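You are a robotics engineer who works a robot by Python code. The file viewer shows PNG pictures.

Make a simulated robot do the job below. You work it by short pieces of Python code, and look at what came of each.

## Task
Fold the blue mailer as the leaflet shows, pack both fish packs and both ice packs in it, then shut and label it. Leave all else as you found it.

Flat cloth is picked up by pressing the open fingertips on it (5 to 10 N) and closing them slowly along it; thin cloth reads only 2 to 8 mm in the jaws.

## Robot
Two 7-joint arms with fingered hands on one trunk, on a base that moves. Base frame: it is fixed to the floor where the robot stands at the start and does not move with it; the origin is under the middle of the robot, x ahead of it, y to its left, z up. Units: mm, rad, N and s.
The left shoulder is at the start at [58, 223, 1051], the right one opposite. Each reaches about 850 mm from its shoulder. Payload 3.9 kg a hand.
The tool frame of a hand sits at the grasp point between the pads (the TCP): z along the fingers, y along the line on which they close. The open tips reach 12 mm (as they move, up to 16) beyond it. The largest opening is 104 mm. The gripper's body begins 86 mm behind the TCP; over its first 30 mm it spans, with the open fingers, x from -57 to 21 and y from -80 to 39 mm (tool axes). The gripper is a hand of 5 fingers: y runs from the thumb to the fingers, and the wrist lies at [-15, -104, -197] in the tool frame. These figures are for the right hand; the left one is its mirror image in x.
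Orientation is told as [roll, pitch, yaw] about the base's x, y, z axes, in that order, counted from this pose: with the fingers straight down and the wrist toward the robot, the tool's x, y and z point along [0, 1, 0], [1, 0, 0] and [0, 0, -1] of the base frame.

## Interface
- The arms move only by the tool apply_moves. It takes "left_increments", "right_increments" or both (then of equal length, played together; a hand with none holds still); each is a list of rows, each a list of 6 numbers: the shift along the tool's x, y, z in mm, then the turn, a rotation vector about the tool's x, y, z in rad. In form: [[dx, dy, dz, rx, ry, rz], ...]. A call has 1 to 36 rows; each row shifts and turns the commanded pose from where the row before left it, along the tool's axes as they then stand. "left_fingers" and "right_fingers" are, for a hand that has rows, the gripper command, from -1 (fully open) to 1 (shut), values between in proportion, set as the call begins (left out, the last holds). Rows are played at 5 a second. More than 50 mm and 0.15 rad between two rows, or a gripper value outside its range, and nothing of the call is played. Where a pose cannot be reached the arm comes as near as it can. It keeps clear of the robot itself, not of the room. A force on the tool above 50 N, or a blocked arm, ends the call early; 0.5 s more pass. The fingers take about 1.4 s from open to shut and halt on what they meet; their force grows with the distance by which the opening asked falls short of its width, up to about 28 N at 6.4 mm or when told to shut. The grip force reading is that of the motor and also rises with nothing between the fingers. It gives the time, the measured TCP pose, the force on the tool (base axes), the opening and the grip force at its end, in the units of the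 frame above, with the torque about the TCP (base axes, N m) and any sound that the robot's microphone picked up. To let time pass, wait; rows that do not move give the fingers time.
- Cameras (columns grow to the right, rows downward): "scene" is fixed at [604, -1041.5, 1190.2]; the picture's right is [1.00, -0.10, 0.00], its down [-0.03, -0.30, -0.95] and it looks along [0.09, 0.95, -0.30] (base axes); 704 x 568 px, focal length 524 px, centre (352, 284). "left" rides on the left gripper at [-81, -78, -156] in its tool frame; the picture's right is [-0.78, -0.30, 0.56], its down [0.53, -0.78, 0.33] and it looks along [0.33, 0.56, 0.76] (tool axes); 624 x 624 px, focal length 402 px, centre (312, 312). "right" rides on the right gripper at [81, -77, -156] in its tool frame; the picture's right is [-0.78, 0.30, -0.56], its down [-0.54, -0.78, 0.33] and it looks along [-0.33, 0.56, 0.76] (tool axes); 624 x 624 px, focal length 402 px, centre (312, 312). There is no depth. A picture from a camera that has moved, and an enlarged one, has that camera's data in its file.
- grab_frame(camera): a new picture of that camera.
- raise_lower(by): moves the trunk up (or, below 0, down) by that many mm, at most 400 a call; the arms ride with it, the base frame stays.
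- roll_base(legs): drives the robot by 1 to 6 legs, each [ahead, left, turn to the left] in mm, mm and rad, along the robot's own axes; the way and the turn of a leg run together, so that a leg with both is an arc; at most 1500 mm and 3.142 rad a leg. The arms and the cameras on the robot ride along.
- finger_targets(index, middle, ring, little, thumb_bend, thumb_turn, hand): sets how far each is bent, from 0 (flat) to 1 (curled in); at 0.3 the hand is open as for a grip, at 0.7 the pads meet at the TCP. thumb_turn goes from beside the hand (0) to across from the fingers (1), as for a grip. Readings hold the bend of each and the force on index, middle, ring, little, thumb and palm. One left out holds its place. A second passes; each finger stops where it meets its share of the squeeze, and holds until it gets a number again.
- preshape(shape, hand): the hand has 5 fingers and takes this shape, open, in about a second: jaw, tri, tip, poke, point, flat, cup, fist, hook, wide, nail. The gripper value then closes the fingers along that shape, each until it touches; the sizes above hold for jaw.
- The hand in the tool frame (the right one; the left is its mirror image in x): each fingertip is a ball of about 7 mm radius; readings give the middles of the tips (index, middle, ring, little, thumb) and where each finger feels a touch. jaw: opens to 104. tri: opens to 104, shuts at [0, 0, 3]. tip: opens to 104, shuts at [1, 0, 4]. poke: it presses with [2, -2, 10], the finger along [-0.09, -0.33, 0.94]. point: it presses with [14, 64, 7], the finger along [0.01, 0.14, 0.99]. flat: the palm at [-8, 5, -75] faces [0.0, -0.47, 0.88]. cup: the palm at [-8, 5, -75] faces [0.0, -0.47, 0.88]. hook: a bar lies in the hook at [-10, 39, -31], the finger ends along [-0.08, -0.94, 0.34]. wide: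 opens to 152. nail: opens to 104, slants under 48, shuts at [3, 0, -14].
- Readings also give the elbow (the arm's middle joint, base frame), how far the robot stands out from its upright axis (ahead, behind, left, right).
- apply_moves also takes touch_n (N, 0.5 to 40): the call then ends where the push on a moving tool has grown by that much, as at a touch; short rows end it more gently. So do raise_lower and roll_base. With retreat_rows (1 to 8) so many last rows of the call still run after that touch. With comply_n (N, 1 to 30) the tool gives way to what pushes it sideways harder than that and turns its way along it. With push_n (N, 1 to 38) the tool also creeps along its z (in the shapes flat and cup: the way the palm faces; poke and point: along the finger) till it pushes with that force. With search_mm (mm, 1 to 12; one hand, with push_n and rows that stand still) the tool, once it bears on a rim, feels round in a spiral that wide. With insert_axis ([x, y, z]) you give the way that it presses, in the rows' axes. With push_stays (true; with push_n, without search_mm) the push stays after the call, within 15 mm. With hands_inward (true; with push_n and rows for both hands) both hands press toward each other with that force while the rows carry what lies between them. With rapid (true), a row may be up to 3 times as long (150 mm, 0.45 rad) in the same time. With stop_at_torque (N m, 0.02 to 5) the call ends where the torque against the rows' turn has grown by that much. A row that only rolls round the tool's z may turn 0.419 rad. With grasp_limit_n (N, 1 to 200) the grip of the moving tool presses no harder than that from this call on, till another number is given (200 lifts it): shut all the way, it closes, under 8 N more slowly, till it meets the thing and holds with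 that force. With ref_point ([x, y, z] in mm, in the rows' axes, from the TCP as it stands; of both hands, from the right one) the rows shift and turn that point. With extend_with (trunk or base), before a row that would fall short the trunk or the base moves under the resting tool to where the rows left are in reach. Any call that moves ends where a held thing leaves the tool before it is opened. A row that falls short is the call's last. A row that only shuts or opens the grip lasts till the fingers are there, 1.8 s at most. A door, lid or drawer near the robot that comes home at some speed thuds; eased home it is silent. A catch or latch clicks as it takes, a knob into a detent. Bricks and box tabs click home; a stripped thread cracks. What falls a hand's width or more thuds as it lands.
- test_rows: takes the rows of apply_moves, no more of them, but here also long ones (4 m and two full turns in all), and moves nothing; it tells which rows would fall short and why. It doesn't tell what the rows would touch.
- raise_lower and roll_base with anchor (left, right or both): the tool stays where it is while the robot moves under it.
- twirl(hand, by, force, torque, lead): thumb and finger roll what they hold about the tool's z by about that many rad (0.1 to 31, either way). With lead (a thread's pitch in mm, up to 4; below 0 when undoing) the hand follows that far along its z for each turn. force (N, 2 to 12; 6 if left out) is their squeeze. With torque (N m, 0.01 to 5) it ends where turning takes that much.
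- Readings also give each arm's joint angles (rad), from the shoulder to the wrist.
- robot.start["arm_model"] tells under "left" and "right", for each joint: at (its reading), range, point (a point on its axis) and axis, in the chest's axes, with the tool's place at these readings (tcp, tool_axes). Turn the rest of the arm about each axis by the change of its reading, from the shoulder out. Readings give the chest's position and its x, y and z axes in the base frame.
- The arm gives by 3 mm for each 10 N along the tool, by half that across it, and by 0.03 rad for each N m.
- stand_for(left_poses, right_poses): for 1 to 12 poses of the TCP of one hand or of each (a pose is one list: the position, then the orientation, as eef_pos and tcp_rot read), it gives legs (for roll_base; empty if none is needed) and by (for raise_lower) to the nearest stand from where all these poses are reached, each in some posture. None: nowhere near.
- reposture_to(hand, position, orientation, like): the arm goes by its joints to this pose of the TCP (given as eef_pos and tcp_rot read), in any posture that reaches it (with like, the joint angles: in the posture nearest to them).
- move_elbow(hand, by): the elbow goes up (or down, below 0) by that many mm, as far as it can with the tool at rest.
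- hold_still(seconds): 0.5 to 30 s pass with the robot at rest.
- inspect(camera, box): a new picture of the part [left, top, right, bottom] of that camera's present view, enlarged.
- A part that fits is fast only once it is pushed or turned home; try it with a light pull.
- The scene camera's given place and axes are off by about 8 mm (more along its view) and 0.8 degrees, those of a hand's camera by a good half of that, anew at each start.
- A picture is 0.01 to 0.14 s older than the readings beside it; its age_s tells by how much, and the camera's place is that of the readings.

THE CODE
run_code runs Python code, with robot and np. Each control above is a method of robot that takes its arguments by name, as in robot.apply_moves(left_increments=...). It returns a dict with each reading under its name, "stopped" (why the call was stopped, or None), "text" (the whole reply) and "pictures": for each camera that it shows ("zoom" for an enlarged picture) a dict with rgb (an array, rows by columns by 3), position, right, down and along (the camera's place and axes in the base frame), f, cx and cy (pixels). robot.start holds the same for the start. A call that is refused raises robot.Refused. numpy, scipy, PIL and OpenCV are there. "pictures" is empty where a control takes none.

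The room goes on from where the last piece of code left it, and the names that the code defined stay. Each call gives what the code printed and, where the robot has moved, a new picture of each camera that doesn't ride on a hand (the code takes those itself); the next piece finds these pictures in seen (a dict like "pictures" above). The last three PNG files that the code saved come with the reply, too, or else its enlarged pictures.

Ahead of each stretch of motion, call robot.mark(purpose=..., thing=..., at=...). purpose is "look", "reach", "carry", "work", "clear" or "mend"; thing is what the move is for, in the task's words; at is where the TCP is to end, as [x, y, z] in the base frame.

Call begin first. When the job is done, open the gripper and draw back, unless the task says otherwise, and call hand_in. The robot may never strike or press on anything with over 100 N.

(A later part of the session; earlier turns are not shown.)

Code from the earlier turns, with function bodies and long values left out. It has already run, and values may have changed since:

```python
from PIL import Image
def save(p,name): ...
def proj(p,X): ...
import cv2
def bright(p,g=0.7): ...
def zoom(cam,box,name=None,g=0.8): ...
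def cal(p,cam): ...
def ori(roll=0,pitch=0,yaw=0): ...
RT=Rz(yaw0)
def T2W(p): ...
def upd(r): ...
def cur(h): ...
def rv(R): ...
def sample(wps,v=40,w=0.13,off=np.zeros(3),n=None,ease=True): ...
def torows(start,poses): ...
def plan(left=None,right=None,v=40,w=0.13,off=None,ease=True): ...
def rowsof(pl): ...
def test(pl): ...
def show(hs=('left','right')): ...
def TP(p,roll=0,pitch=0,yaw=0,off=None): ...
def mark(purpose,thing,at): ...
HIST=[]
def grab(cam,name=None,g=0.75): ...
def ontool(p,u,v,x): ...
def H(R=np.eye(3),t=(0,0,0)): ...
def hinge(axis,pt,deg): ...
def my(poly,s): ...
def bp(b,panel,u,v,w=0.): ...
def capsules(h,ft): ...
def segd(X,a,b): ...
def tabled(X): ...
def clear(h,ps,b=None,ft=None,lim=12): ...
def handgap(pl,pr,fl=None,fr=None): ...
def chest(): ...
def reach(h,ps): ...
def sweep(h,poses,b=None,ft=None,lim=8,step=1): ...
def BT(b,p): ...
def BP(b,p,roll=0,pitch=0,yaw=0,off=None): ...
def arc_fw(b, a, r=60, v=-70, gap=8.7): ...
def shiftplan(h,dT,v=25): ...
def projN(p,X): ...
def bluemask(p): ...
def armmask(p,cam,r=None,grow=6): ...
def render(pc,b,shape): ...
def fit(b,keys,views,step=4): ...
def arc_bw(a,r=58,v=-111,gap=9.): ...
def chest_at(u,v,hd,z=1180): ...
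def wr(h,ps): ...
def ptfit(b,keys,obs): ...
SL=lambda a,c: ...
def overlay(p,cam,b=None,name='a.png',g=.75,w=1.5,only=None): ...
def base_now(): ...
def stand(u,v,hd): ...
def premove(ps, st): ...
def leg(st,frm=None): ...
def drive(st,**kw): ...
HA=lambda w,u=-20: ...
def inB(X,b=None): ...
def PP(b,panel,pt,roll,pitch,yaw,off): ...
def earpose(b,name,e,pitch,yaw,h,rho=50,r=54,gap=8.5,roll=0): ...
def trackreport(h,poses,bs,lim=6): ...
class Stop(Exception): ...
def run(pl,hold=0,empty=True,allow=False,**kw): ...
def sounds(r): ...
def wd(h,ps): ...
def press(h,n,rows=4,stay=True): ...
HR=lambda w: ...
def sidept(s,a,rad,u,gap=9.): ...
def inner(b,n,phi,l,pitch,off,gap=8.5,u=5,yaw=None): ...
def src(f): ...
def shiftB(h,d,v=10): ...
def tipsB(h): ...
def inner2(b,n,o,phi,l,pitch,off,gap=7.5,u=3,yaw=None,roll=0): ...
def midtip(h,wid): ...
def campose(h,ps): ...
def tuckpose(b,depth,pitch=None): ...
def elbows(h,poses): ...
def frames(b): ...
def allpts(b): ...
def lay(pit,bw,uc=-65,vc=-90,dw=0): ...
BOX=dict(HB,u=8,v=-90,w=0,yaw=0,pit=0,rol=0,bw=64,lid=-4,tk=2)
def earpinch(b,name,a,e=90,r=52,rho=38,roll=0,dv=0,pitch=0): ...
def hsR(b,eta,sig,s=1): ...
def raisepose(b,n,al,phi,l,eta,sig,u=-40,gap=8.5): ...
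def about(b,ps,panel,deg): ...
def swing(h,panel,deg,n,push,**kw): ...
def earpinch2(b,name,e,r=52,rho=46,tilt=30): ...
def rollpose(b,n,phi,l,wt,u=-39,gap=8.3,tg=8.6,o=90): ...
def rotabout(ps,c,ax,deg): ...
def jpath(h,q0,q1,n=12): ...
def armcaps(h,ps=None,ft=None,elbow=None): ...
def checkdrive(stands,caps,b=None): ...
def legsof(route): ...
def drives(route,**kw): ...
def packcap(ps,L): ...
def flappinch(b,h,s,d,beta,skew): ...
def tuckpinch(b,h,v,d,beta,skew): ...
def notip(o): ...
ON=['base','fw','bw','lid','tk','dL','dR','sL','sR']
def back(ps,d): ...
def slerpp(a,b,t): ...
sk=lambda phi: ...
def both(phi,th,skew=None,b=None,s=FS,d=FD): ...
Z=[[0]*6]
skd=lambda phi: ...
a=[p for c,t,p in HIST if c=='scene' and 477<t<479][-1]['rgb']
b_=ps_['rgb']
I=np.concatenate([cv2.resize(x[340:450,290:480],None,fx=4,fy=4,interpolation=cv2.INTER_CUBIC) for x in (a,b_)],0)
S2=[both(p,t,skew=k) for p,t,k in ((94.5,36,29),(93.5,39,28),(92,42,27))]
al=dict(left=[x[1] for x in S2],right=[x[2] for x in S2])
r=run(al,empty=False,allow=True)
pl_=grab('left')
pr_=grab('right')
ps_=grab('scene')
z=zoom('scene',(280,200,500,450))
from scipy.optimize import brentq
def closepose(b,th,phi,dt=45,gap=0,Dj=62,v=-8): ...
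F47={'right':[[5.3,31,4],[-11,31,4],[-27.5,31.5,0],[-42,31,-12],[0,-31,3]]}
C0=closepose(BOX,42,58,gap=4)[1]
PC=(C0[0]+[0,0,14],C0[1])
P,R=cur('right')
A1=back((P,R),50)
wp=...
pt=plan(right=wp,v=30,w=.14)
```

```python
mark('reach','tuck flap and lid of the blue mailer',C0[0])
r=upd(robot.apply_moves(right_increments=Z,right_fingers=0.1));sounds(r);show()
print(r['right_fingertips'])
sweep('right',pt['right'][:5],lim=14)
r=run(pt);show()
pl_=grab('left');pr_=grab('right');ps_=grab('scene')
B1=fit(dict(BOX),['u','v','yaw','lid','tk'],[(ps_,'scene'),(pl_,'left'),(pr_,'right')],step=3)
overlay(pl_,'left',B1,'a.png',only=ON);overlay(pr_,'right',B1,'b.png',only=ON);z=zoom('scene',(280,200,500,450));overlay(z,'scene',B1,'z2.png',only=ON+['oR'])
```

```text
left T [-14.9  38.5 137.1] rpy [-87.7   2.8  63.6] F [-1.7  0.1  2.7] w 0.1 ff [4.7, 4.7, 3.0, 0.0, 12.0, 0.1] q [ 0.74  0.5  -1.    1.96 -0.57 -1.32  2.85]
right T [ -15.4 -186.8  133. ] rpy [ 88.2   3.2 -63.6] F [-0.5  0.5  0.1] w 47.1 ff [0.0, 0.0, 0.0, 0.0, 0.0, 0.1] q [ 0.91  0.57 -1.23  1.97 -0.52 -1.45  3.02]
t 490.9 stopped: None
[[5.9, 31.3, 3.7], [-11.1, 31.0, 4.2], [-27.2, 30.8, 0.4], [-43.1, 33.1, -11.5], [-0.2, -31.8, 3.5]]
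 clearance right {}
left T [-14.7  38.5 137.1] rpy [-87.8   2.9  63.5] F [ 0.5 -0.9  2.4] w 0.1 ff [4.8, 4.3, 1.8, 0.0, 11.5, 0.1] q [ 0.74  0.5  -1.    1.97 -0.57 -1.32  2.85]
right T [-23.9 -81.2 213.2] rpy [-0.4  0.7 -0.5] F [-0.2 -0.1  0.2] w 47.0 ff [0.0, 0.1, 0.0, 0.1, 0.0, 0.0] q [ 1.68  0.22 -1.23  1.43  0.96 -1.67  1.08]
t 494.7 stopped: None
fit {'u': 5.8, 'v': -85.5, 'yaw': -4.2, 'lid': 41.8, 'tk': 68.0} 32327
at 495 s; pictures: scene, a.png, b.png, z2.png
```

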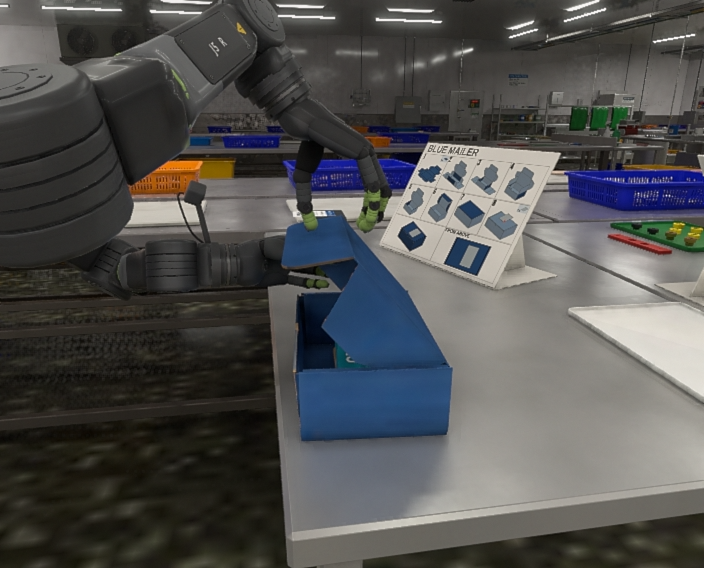

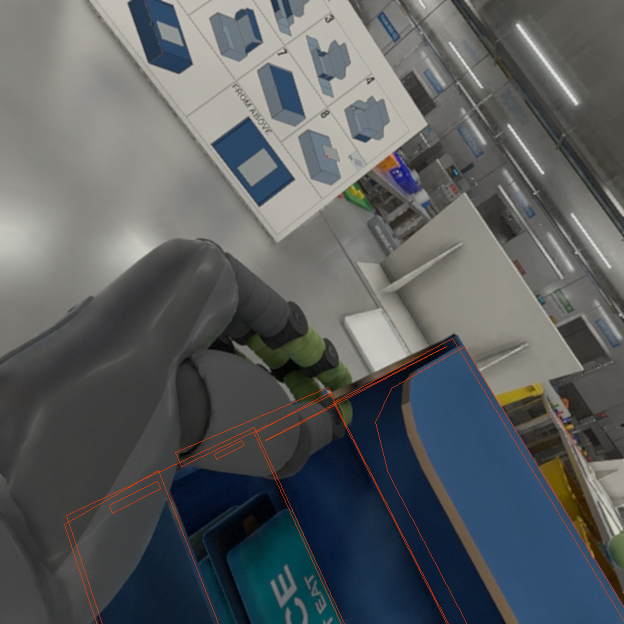

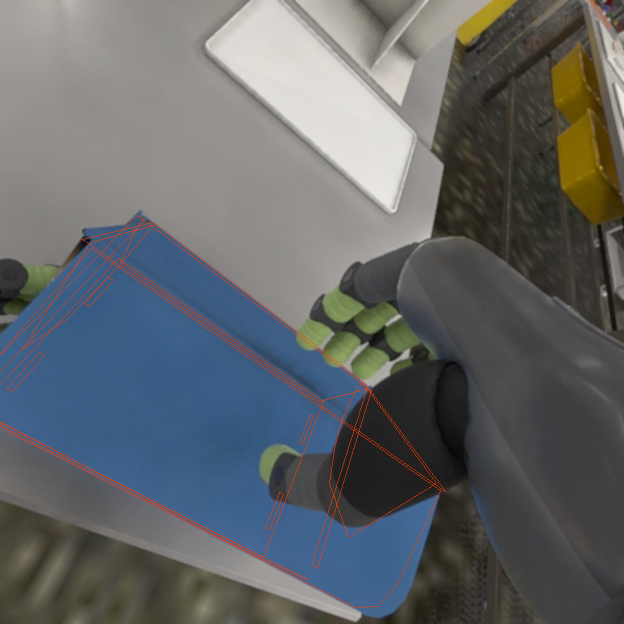

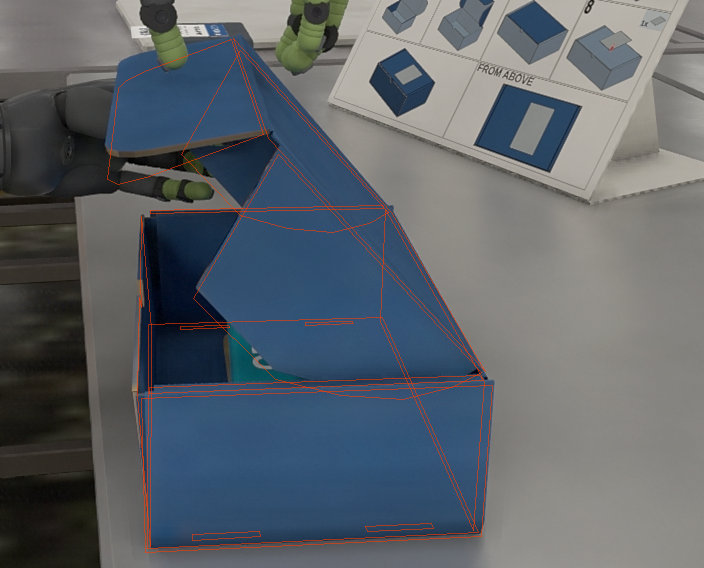

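```python
obs=[(z,'scene','oR',(-81,-127.5,-1.5),(150,548)),(z,'scene','oR',(81,-127.5,-1.5),(481,534)),(z,'scene','oR',(81,-209,-1.5),(493,381)),(z,'scene','oR',(-81,-209,-1.5),(146,394)),
     (z,'scene','oL',(81,209,0),(393,207)),(z,'scene','lid',(317,-113,-1),(271,131)),(z,'scene','lid',(317,113,-1),(235,38)),
     (pl_,'left','lid',(317,114,-1),(456,335)),(z,'scene','dR',(284.5,-188.5,0),(196,290)),(z,'scene','tk',(372,-111,-1.5),(150,148))]
B2=ptfit(dict(B1,tk=57,dR=88,dL=89),['u','v','yaw','lid','tk'],obs)
overlay(pl_,'left',B2,'a.png',only=ON);overlay(pr_,'right',B2,'b.png',only=ON);overlay(z,'scene',B2,'z2.png',only=ON+['oR'])
```

```text
ptfit {'u': 7.6, 'v': -81.6, 'yaw': -4.3, 'lid': 41.2, 'tk': 56.3} [-1. -0.  1. -2.  0.  1. -2.  0. -3. -1.  1.  2.  3. -0.  2. -4.  2.  3. -4.  0.]
at 495 s; pictures: a.png, b.png, z2.png
```

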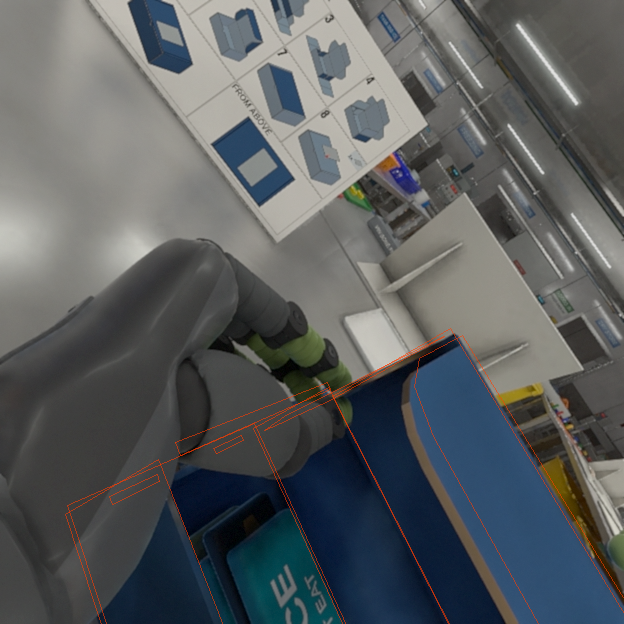

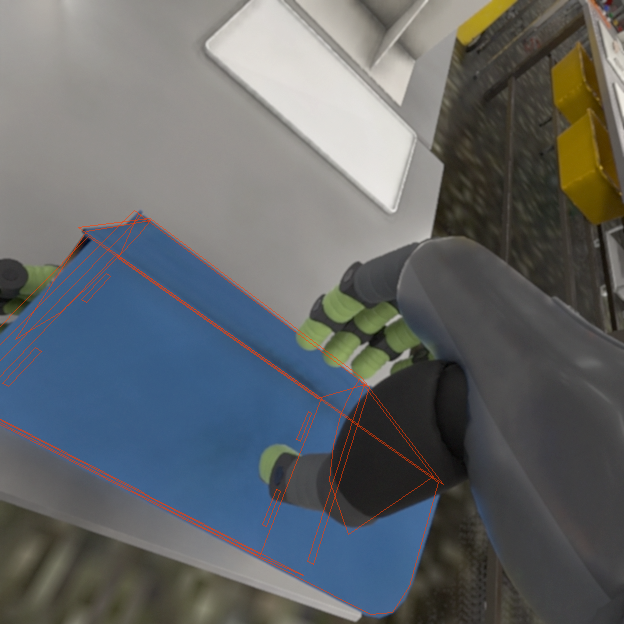

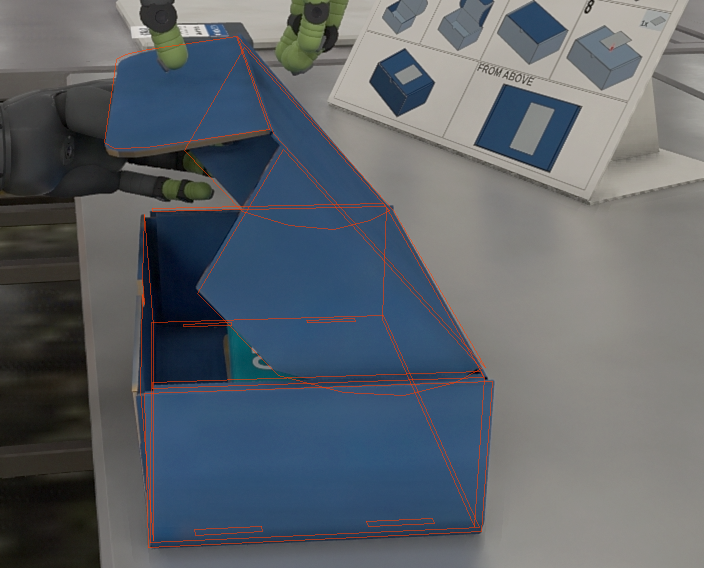

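```python
BOX.update(u=7.3,v=-82.3,yaw=-4.3,lid=41.3,tk=58.5,dL=89,dR=88.5)
Ca=closepose(BOX,41.5,56,gap=6)[1];Cb=closepose(BOX,42,64,gap=3)[1]
pl=plan(right=[Ca,Cb],v=8,w=.08);sweep('right',pl['right'],lim=6)
mark('work','tuck flap of the blue mailer',Cb[0])
r=run(pl);show();print(r['right_touch'],tipsB('right'))
BOX.update(tk=63)
P,R=cur('left');A1=back((P,R),52)
LN=TP((-150,170,170),0,-60,0)
wp=[A1,(T2W(BT(BOX,(-110,185,145))),slerpp(A1,LN,.3)[1]),LN]
pL=plan(left=wp,v=26,w=.14);sweep('left',pL['left'],ft=F47['left'],lim=14);print(min(handgap(a,cur('right'),F47['left']) for a in pL['left']));test(pL)
for e_ in elbows('left',pL['left'])[::3]: print(e_)
print(wd('left',LN))
```

```text
clearance right {'thumb3-tk': (-5.6, 3), 'middle3-lid': (0.8, 3), 'index3-lid': (1.5, 3), 'ring3-lid': (3.1, 3), 'ring3-tk': (5.9, 3)}
left T [-14.9  38.5 136.8] rpy [-87.8   2.9  63.5] F [-1.3 -0.1  1.1] w 0.1 ff [5.0, 4.1, 1.6, 0.1, 11.6, 0.0] q [ 0.73  0.5  -1.    1.96 -0.57 -1.32  2.85]
right T [-33.4 -84.9 198.2] rpy [ 0.4 -2.5 -4.2] F [-0.1  0.2  0.9] w 47.0 ff [0.7, 0.7, 0.0, 0.0, 0.9, 0.0] q [ 1.64  0.26 -1.25  1.54  0.89 -1.69  1.21]
t 495.9 stopped: None
[[6.6, 25.5, 7.8], [-10.8, 25.5, 7.5], None, None, [2.6, -34.9, 12.0]] [[-9.0, 0.4, 195.9], [-9.2, -16.6, 195.3], [-9.6, -32.8, 199.0], [-7.8, -48.7, 210.8], [-72.2, -5.3, 193.9]]
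 clearance left {}
(95.5, 'thumb2', 'thumb3')
TEST 15 every row is in reach
left fingertips at the last pose, as now bent (base frame): [[514.0, -181.0, 1023.0], [513.0, -165.0, 1024.0], [509.0, -147.0, 1026.0], [496.0, -133.0, 1029.0], [506.0, -176.0, 1012.0]]
([-455.0, 204.0, -14.0], 0, [0.39, 0.2, -0.56, 2.0, -0.7, -1.06, 2.44])
([-527.0, 173.0, -37.0], 0, [0.15, 0.1, -0.32, 2.21, -0.63, -0.89, 1.98])
([-542.0, 231.0, -29.0], 0, [0.11, 0.27, -0.27, 2.31, -0.55, -0.86, 1.66])
([-556.0, 292.0, -8.0], 0, [0.06, 0.47, -0.23, 2.4, -0.48, -0.84, 1.39])
([-568.0, 351.0, 29.0], 0, [0.02, 0.68, -0.21, 2.48, -0.45, -0.84, 1.16])
231
at 496 s; pictures: scene
```

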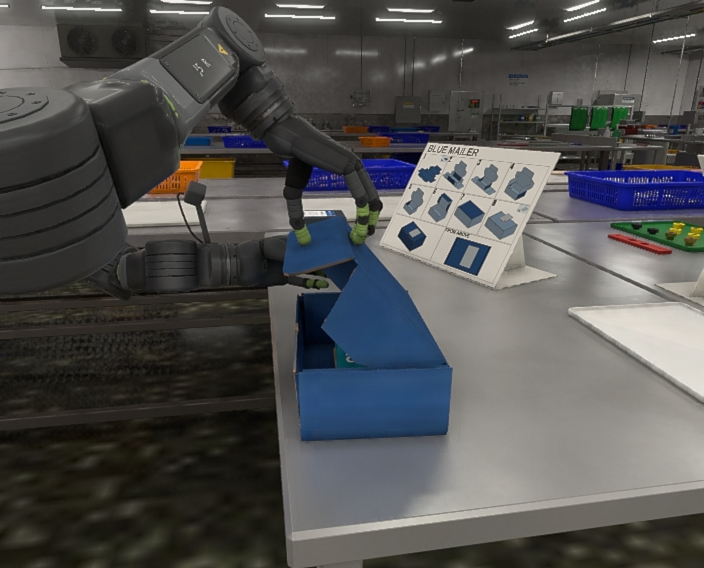

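```python
LN=TP((-70,225,170),0,-58,0)
wp=[A1,(T2W(BT(BOX,(-108,185,145))),slerpp(A1,LN,.3)[1]),LN]
pL=plan(left=wp,v=26,w=.14);sweep('left',pL['left'],ft=F47['left'],lim=14);print(wd('left',LN));test(pL)
mark('clear','left dust flap of the blue mailer',LN[0])
r=upd(robot.apply_moves(left_increments=Z,left_fingers=0.1));sounds(r);show()
r=run(pL);show();print(r['right_touch'])
pl_=grab('left');pr_=grab('right');ps_=grab('scene');z=zoom('scene',(280,200,500,450))
overlay(pr_,'right',BOX,'b.png',only=ON);overlay(z,'scene',BOX,'z2.png',only=ON+['oR'])
```

```text
clearance left {}
313
TEST 15 every row is in reach
left fingertips at the last pose, as now bent (base frame): [[590.0, -121.0, 1023.0], [589.0, -105.0, 1025.0], [585.0, -87.0, 1026.0], [572.0, -73.0, 1030.0], [582.0, -115.0, 1013.0]]
left T [-14.8  38.2 136. ] rpy [-88.    3.   63.2] F [-0.8 -0.1 -0.1] w 46.5 ff [0.0, 0.0, 0.0, 0.0, 0.0, 0.0] q [ 0.74  0.5  -1.    1.96 -0.57 -1.32  2.85]
right T [-33.2 -84.5 197.7] rpy [ 0.3 -2.4 -4.2] F [0.9 0.6 1.2] w 47.0 ff [0.5, 0.4, 0.0, 0.0, 0.9, 0.1] q [ 1.64  0.26 -1.25  1.54  0.89 -1.69  1.21]
t 498.6 stopped: None
left T [-70.  224.6 170.3] rpy [ -0.1 -58.4  -0.1] F [ 0.   0.1 -0.1] w 46.5 ff [0.0, 0.0, 0.0, 0.1, 0.0, 0.0] q [ 0.71  1.29 -0.92  2.24 -0.5  -0.88  1.72]
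right T [-33.3 -84.1 197.7] rpy [ 0.3 -2.4 -4.1] F [0.  0.5 2.3] w 46.2 ff [0.9, 0.2, 0.0, 0.1, 0.3, 0.0] q [ 1.64  0.26 -1.25  1.54  0.89 -1.69  1.21]
t 502.0 stopped: None
[[6.3, 25.4, 8.5], None, None, None, None]
at 502 s; pictures: scene, b.png, z2.png
```

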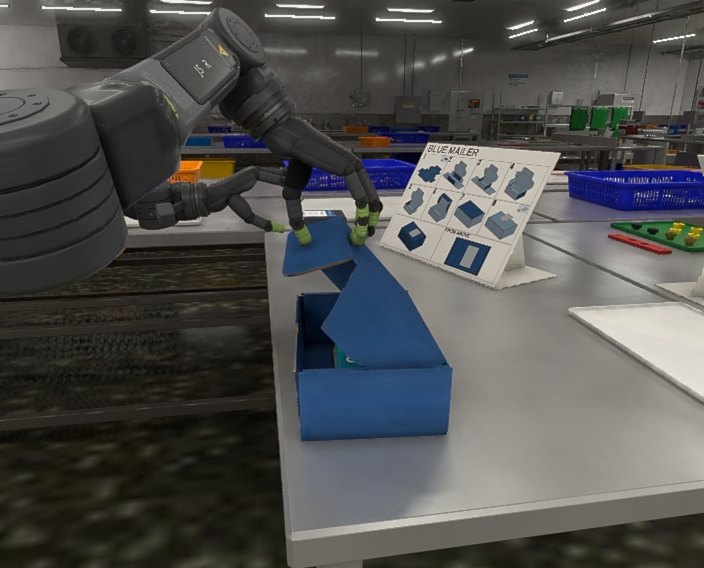

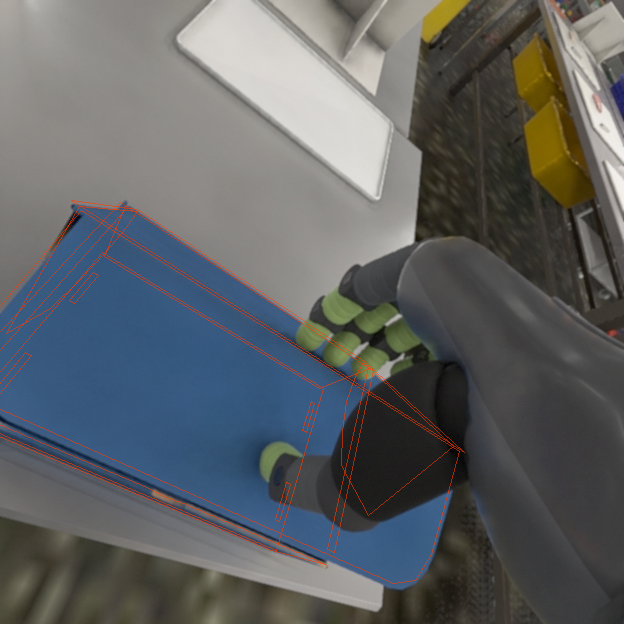

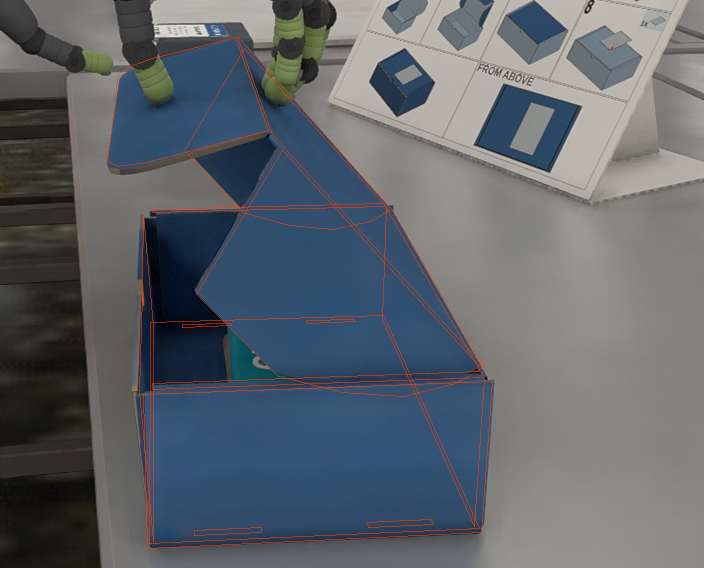

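```python
K=[(43,69,5),(45,75,6),(47,81,6),(49,87,6),(51,92,5.5),(53,97,5),(55,101,4),(56.5,105,3),(58,107,2.5)]
S=[closepose(BOX,th,phi,gap=g) for th,phi,g in K]
test(dict(right=[x[1] for x in S]))
mark('work','tuck flap and lid of the blue mailer',closepose(BOX,69,105,gap=2)[1][0])
r=run(dict(right=[x[1] for x in S]),allow=True);show(('right',));print(r['right_touch'],r['right_fingertips'],tipsB('right'))
pr_=grab('right');ps_=grab('scene');z=zoom('scene',(270,230,490,450))
overlay(pr_,'right',S[-1][0],'b.png',only=ON);overlay(z,'scene',S[-1][0],'z2.png',only=ON+['oR'])
```

```text
TEST 9 every row is in reach
right fingertips at the last pose, as now bent (base frame): [[663.0, -421.0, 1007.0], [662.0, -438.0, 1008.0], [660.0, -454.0, 1011.0], [655.0, -470.0, 1022.0], [610.0, -427.0, 974.0]]
right T [-44.  -88.3 141.8] rpy [  0.4 -34.7  -4.6] F [-3.1  0.6  3.4] w 48.1 ff [0.9, 0.8, 0.0, 0.1, 3.1, 0.0] q [ 1.51  0.35 -1.57  1.94  0.19 -1.66  1.6 ]
t 504.4 stopped: None
[[5.1, 25.0, 5.4], [-10.9, 24.9, 6.2], None, None, [0.2, -29.0, 7.9]] [[5.0, 30.9, 3.3], [-10.8, 31.1, 3.8], [-27.2, 30.8, 0.4], [-43.1, 33.1, -11.5], [0.3, -32.6, 3.5]] [[-23.4, -4.9, 156.7], [-23.0, -20.7, 156.3], [-25.2, -37.2, 158.9], [-30.1, -53.1, 169.9], [-75.5, -9.4, 120.4]]
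at 504 s; pictures: scene, b.png, z2.png
```

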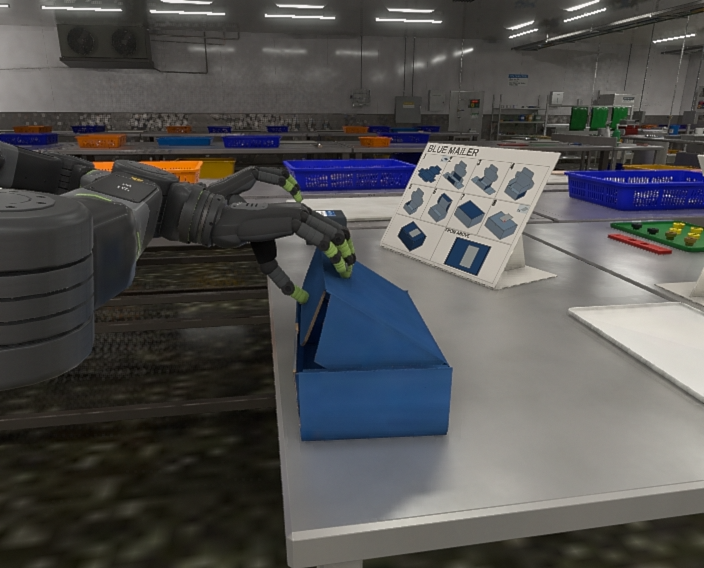

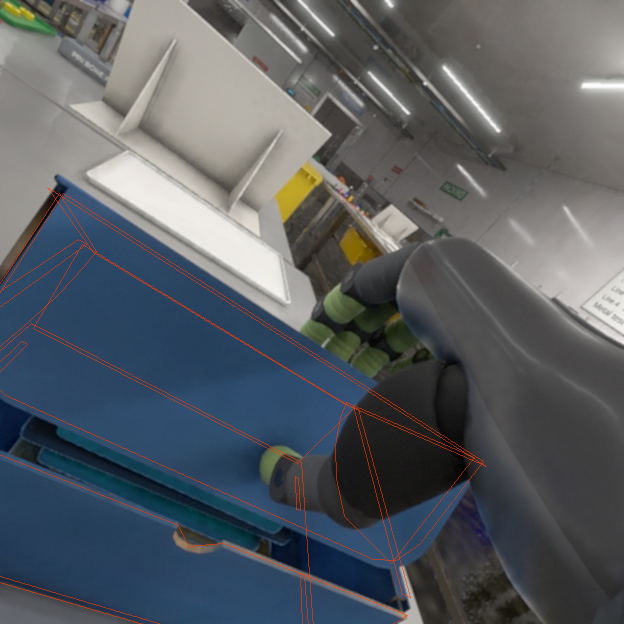

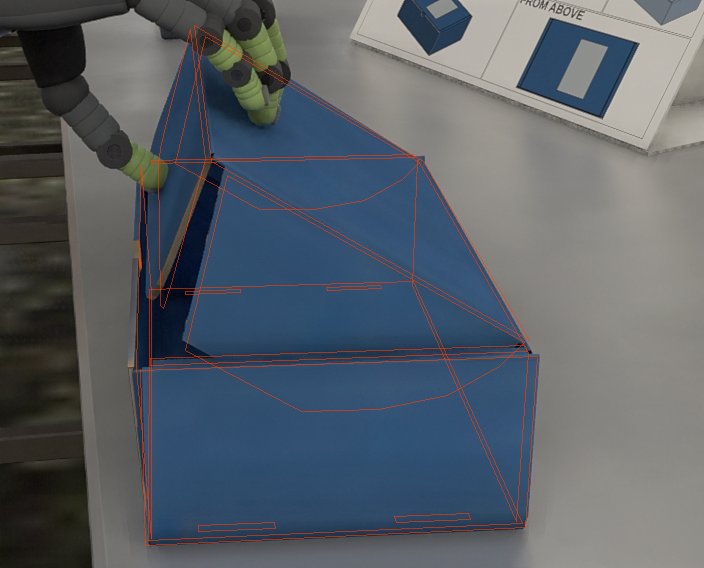

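```python
z2=zoom('scene',(285,270,385,390));save(bright(z2,.7),'z.png')
obs=[(z,'scene','oR',(-81,-127.5,-1.5),(149,544)),(z,'scene','oR',(81,-127.5,-1.5),(525,526)),(z,'scene','oR',(81,-209,-1.5),(539,355)),
     (z,'scene','oL',(81,209,0),(425,157)),(z,'scene','lid',(317,-113,-1),(213,155)),(z,'scene','dR',(284.5,-188.5,0),(182,342)),(z,'scene','tk',(391,-92,0),(150,291)),
     (z,'scene','fw',(-160.5,-124,0),(131,368)),(pr_,'right','lid',(317,113,-1),(58,178))]
B2=ptfit(dict(S[-1][0],tk=102),['u','v','yaw','lid','tk','fw'],obs)
overlay(pr_,'right',B2,'b.png',only=ON);overlay(z2,'scene',B2,'z2.png',only=['fw','tk','dR','lid'])
for v_ in (-92,92): print(inB(bp(B2,'tk',391,v_,-1.5),B2))
print(inB(bp(B2,'fw',-160.5,0,1.5),B2))
```

```text
ptfit {'u': 8.7, 'v': -79.9, 'yaw': -4.8, 'lid': 57.4, 'tk': 101.4, 'fw': 86.0} [-2. -2.  0. -0. -1. -0. -1. -1.  1. -1.  4.  0. -1.  5. -0. -3.  2. -0.]
[-79.6 -92.   94.9]
[-79.6  92.   94.9]
[-84.1  -0.   78.7]
at 504 s; pictures: z.png, b.png, z2.png
```

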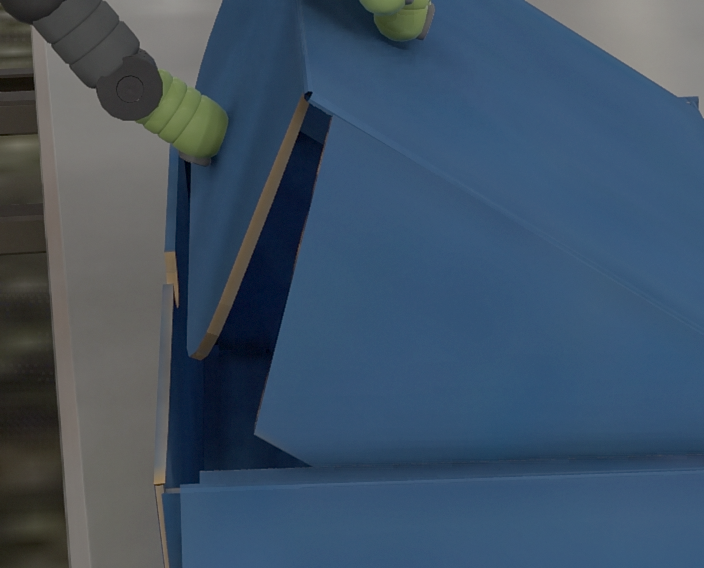

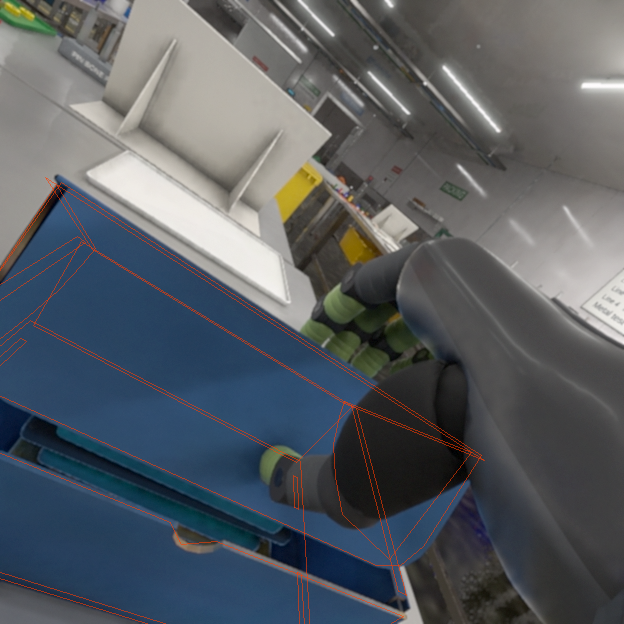

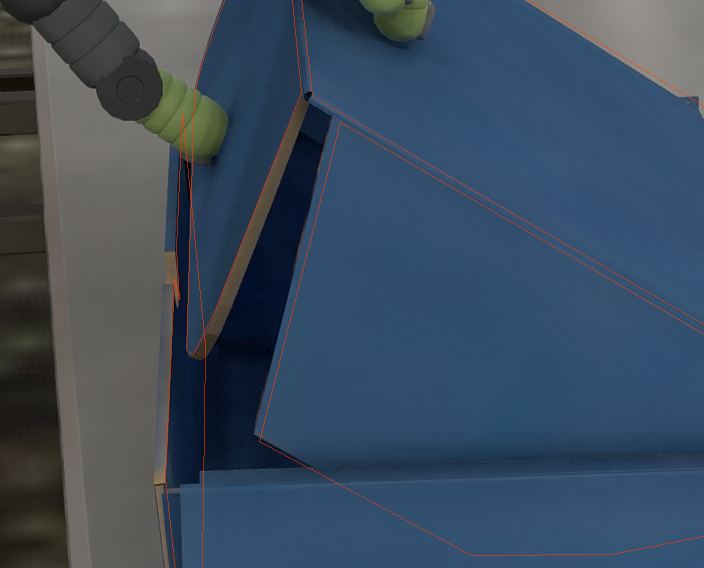

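```python
BOX.update(u=8.0,v=-81,yaw=-4.6,fw=86.2)
K=[(59.5,109,2.5),(61.5,110,2.5),(64,110,2.5),(66.5,109,2.5),(69,108,2.5)]
S=[closepose(BOX,th,phi,gap=g) for th,phi,g in K]
print(clear('right',S[-1][1],S[-1][0],lim=8))
r=run(dict(right=[x[1] for x in S]),allow=True,touch_n=9);show(('right',));print(r['right_touch'],tipsB('right'))
pr_=grab('right','r.png');z2=zoom('scene',(285,290,385,410));save(bright(z2,.7),'z.png')
```

```text
Traceback (most recent call last):
  File "code230", line 3, in <module>
    S=[closepose(BOX,th,phi,gap=g) for th,phi,g in K]
       ~~~~~~~~~^^^^^^^^^^^^^^^^^^
  File "code223", line 5, in closepose
    s=brentq(lambda s:np.linalg.norm(Ff(s)-T)-Dj,60,175);F=Ff(s)
ValueError: f(a) and f(b) must have different signs
at 504 s; pictures: none, as the robot has not moved
```

```python
def closepose(b,th,phi,dt=45,gap=0,Dj=62,v=-8):
    bb=dict(b,lid=th,tk=phi);Fm=frames(bb)
    T=(Fm['tk']@np.array([317+dt,v,-9.5,1]))[:3];Ff=lambda s:(Fm['lid']@np.array([161+s,v,-8.5-gap,1]))[:3]
    s=brentq(lambda s:np.linalg.norm(Ff(s)-T)-Dj,60,150 if phi>90 else 175);F=Ff(s)
    y=(F-T)/Dj;x=Fm['lid'][:3,1];z=np.cross(x,y)
    return bb,((T+F)/2-z*3.5,np.stack([x,y,z],1)),s
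S=[closepose(BOX,th,phi,gap=g) for th,phi,g in K];print([round(x[2]) for x in S],[inB(x[1][0]).tolist() for x in S],inB(cur('right')[0]))
print(clear('right',S[-1][1],S[-1][0],lim=8))
r=run(dict(right=[x[1] for x in S]),allow=True,touch_n=9);show(('right',));print(r['right_touch'],tipsB('right'))
pr_=grab('right','r.png');z2=zoom('scene',(285,290,385,410));save(bright(z2,.7),'z.png')
```

```text
[125, 124, 124, 125, 126] [[-49.5, -8.0, 137.1], [-50.6, -8.0, 132.2], [-52.8, -8.0, 126.4], [-55.6, -8.0, 120.9], [-58.1, -8.0, 115.2]] [-51.3 -11.4 141.8]
{'thumb3-tk': 1.2, 'index3-lid': 2.7, 'middle3-lid': 2.7, 'ring3-lid': 3.6, 'thumb3-fw': 3.8}
right T [-50.3 -83.6 114.6] rpy [ -0.8 -44.7  -4. ] F [-1.3  0.5  2.8] w 46.1 ff [1.6, 0.9, 0.1, 0.0, 2.3, 0.0] q [ 1.44  0.33 -1.7   1.95 -0.09 -1.72  1.7 ]
t 506.1 stopped: None
[[5.7, 26.0, 6.6], [-10.2, 26.1, 6.8], None, None, [-0.1, -27.9, 7.7]] [[-32.2, -1.4, 133.1], [-33.5, -18.6, 134.0], [-35.7, -34.3, 136.3], [-42.5, -50.1, 146.5], [-77.8, -8.2, 90.2]]
at 506 s; pictures: scene, r.png, z.png
```

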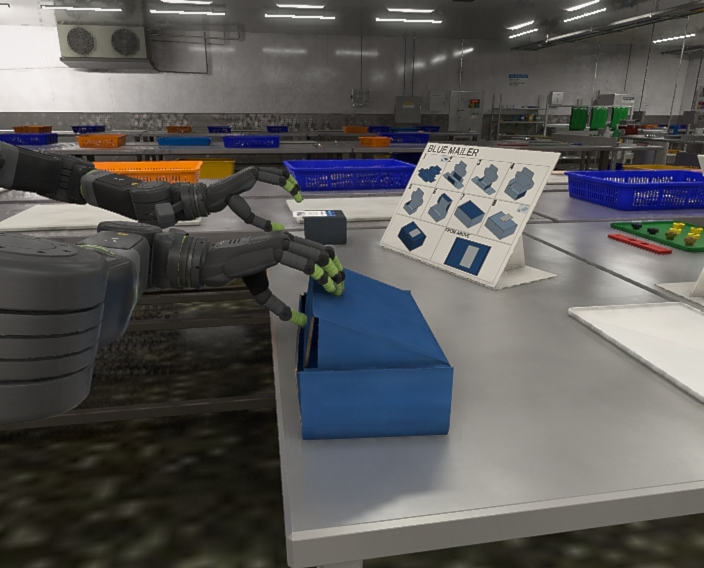

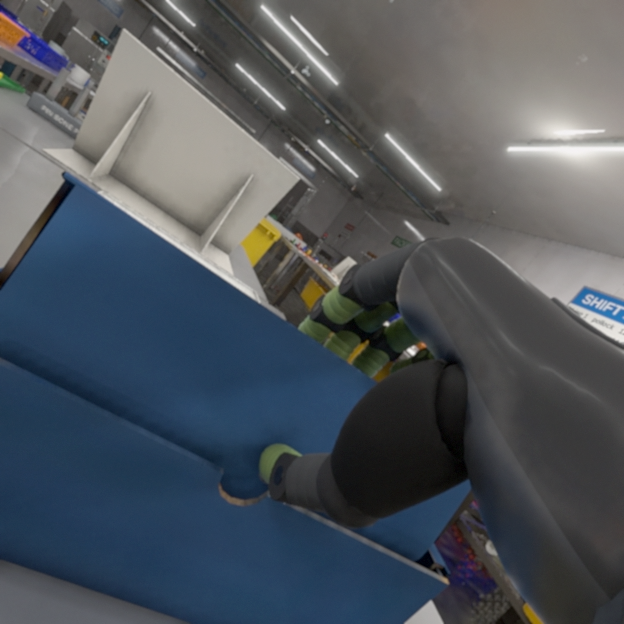

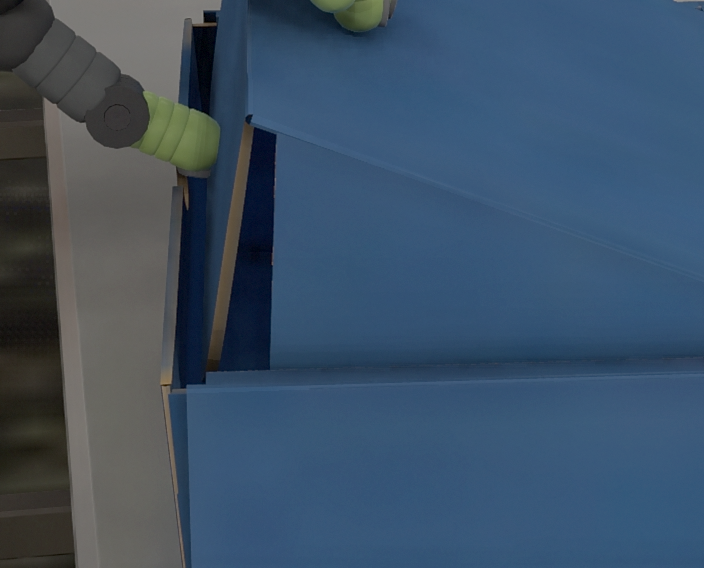

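```python
FP=np.array([-3,31,3.8])
def lidpush(th,s,pitch,v=-10,o=10.5):
    bb=dict(BOX,lid=th,tk=np.interp(th,[69,80,90],[97,92,88]));R=RT@ori(0,pitch,BOX['yaw'])
    return bb,((frames(bb)['lid']@np.array([161+s,v,-o,1]))[:3]-R@FP,R)
K=[(69,125,-37),(69.5,124,-29),(71,123,-21),(74,122,-14),(77.5,120.5,-8),(81,119,-3),(84,118,1),(86.5,117,4)]
S=[lidpush(*k) for k in K];sweep('right',[x[1] for x in S],[x[0] for x in S],lim=10)
print([inB(x[1][0]+x[1][1]@FP).tolist() for x in S])
mark('work','lid of the blue mailer',lidpush(90,117,5)[1][0])
r=run(dict(right=[x[1] for x in S]),allow=True);show(('right',));print(r['right_touch'],tipsB('right'))
pr_=grab('right','r.png');z2=zoom('scene',(280,280,470,450));save(bright(z2,.7),'z.png')
```

```text
clearance right {'thumb3-tk': (-1.8, 0), 'index3-lid': (1.0, 7), 'middle3-lid': (2.2, 1), 'ring3-lid': (3.8, 0), 'thumb3-fw': (9.1, 0)}
[[-32.9, -10.0, 133.9], [-32.5, -10.0, 132.6], [-32.9, -10.0, 129.3], [-34.4, -10.0, 123.0], [-35.4, -10.0, 115.6], [-35.9, -10.0, 108.3], [-36.3, -10.0, 102.1], [-36.1, -10.0, 96.9]]
right T [-58.4 -84.2 103.9] rpy [ 0.2  3.7 -4.6] F [ 0.7 -1.3  2.9] w 46.5 ff [2.0, 0.0, 0.0, 0.0, 0.0, 0.0] q [ 1.5   0.29 -1.33  1.61  0.87 -1.64  1.3 ]
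t 508.2 stopped: None
[[9.8, 31.6, 11.5], None, None, None, None] [[-34.7, -2.8, 97.8], [-37.8, -18.8, 98.7], [-35.3, -35.7, 101.4], [-32.2, -51.7, 113.1], [-97.4, -9.2, 102.6]]
at 508 s; pictures: scene, r.png, z.png
```

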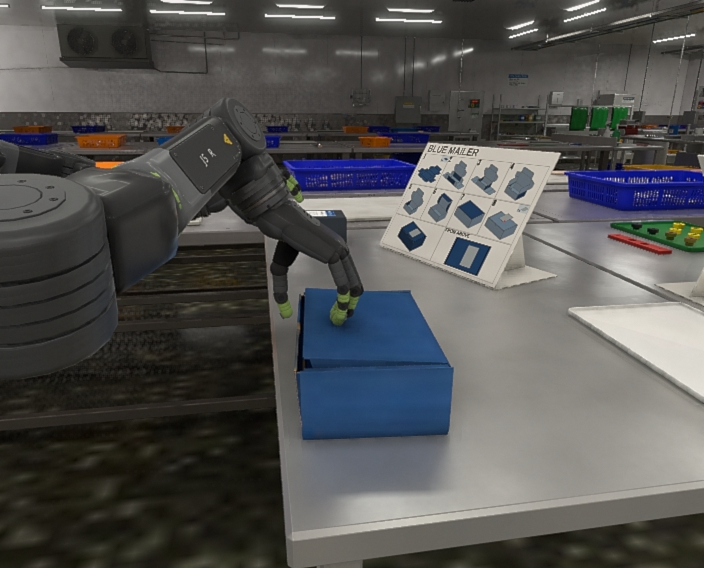

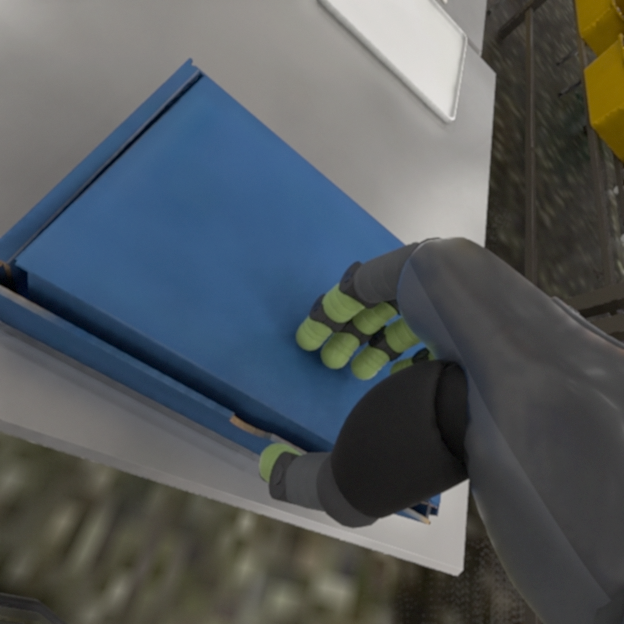

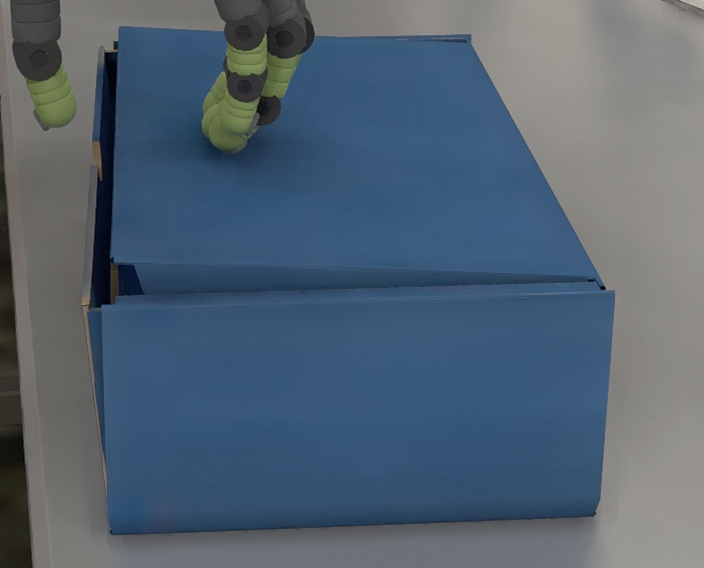

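```python
r=run(shiftB('right',(0,0,-11),v=3),allow=True,touch_n=5);show(('right',));print(r['right_touch'],tipsB('right'))
pr_=grab('right','r.png');z2=zoom('scene',(280,280,470,450));save(bright(z2,.7),'z.png')
```

```text
right T [-56.7 -83.2  90.4] rpy [ 0.3  3.7 -4.6] F [-1.  -0.2  2.2] w 45.7 ff [2.6, 0.0, 0.1, 0.0, 0.0, 0.0] q [ 1.48  0.29 -1.34  1.6   0.86 -1.62  1.3 ]
t 509.8 stopped: None
[[9.9, 30.6, 11.5], None, None, None, None] [[-36.1, -1.3, 84.3], [-34.0, -19.3, 84.8], [-33.6, -34.6, 87.9], [-30.5, -50.6, 99.5], [-95.7, -8.1, 89.1]]
at 510 s; pictures: scene, r.png, z.png
```

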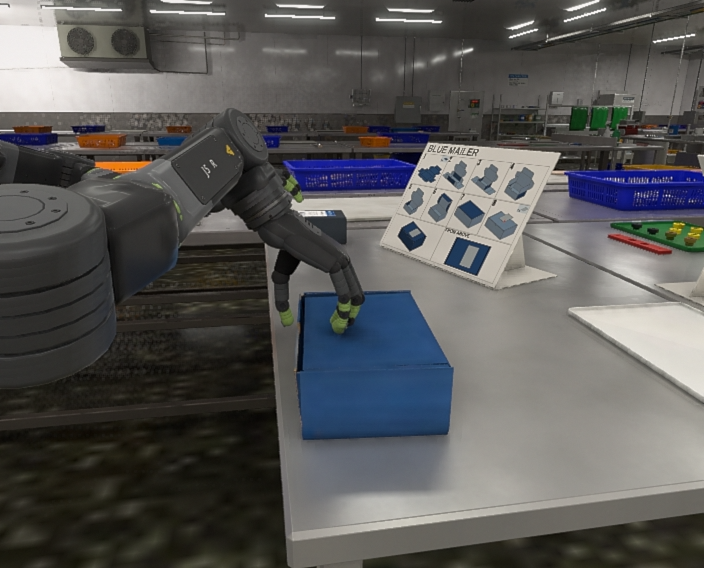

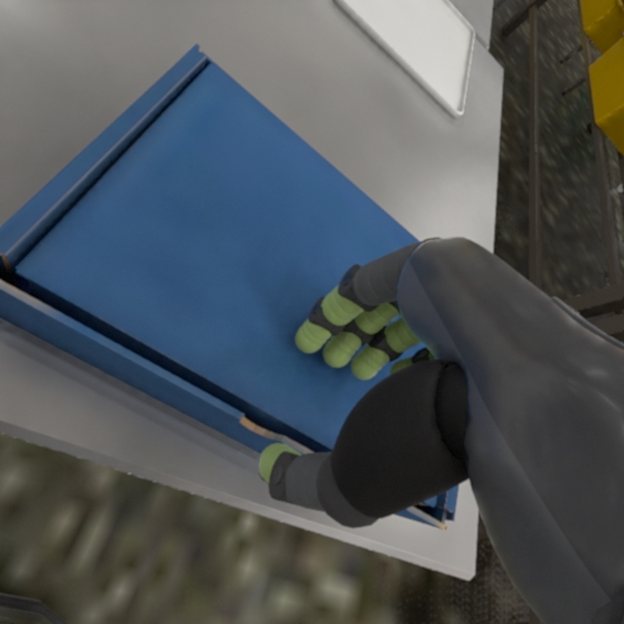

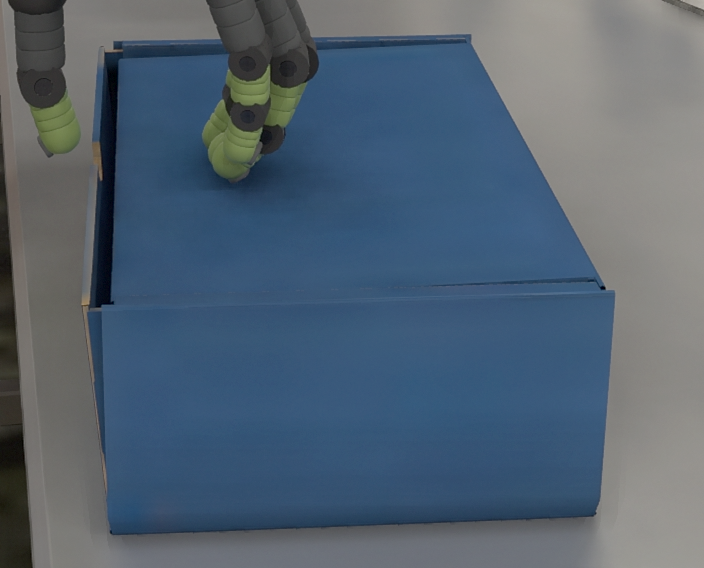

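```python
zs=zoom('scene',(280,190,370,262));save(bright(zs,1.0),'z.png')
print([(i,c,round(t,1)) for i,(c,t,p) in enumerate(HIST) if c=='left' and 370<t<435])
ims=[]
for i,(c,t,p) in enumerate(HIST):
    if c=='left' and 370<t<435:
        q=proj(cal(p,'left'),T2W([30,740,75]))
        if 0<q[0]<624 and 0<q[1]<624: print(i,t,q.round(0))
pl_=grab('left','l.png')
```

```text
[(178, 'left', 371.1), (180, 'left', 372.1), (181, 'left', 375.4), (184, 'left', 391.9), (186, 'left', 395.3), (187, 'left', 403.3), (189, 'left', 408.2), (190, 'left', 418.7), (192, 'left', 421.5), (194, 'left', 424.3), (195, 'left', 427.0), (197, 'left', 429.7)]
181 375.4 [ 64. 139.]
190 418.7 [90. 92.]
197 429.7 [ 74. 141.]
at 510 s; pictures: z.png, l.png
```

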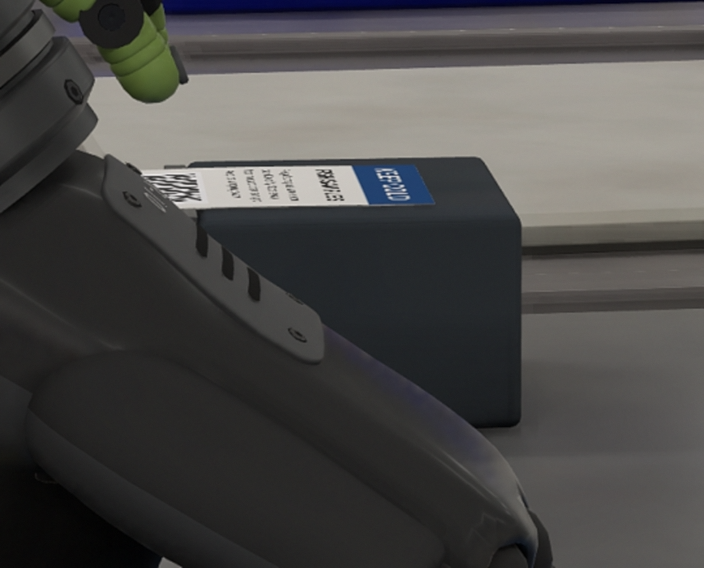

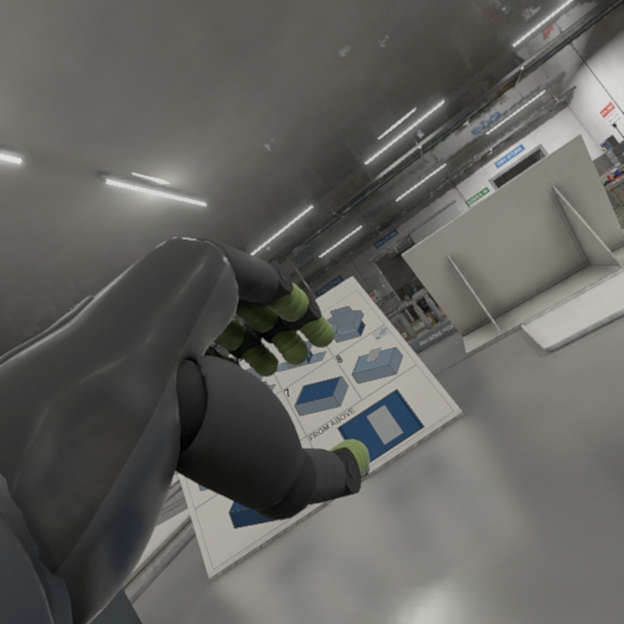

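```python
P,R=cur('right');BOX.update(lid=91,tk=86)
RWL=TP((10,-235,175),0,-8,55)
pl=plan(right=[(P+[0,0,22],R),(T2W([-35,-150,150]),slerpp((P,R),RWL,.45)[1]),RWL],v=30,w=.14);sweep('right',pl['right'][1:],lim=12);test(pl)
mark('clear','lid of the blue mailer',RWL[0])
r=run(pl);show()
pr_=grab('right');ps_=grab('scene');z2=zoom('scene',(280,280,470,450));save(bright(z2,.7),'z.png')
zs=zoom('scene',(280,190,370,262));save(bright(zs,1.0),'zs.png');overlay(pr_,'right',BOX,'b.png',only=['lid','fw','sL','sR'])
```

```text
clearance right {}
TEST 10 every row is in reach
right fingertips at the last pose, as now bent (base frame): [[707.0, -541.0, 1029.0], [723.0, -548.0, 1029.0], [736.0, -557.0, 1033.0], [750.0, -564.0, 1045.0], [682.0, -595.0, 1021.0]]
left T [-70.  223.9 169.7] rpy [ -0.2 -58.3   0.2] F [ 0.4  1.  -0.8] w 46.5 ff [0.0, 0.0, 0.0, 0.0, 0.1, 0.0] q [ 0.75  1.3  -0.96  2.24 -0.5  -0.88  1.74]
right T [  10.9 -235.2  175.2] rpy [ 0.2 -8.1 55.2] F [ 0.5 -0.   0.4] w 46.6 ff [0.0, 0.1, 0.0, 0.1, 0.1, 0.0] q [ 1.47  0.67 -1.04  1.31  1.62 -1.21 -0.39]
t 512.3 stopped: None
at 512 s; pictures: scene, z.png, zs.png, b.png
```

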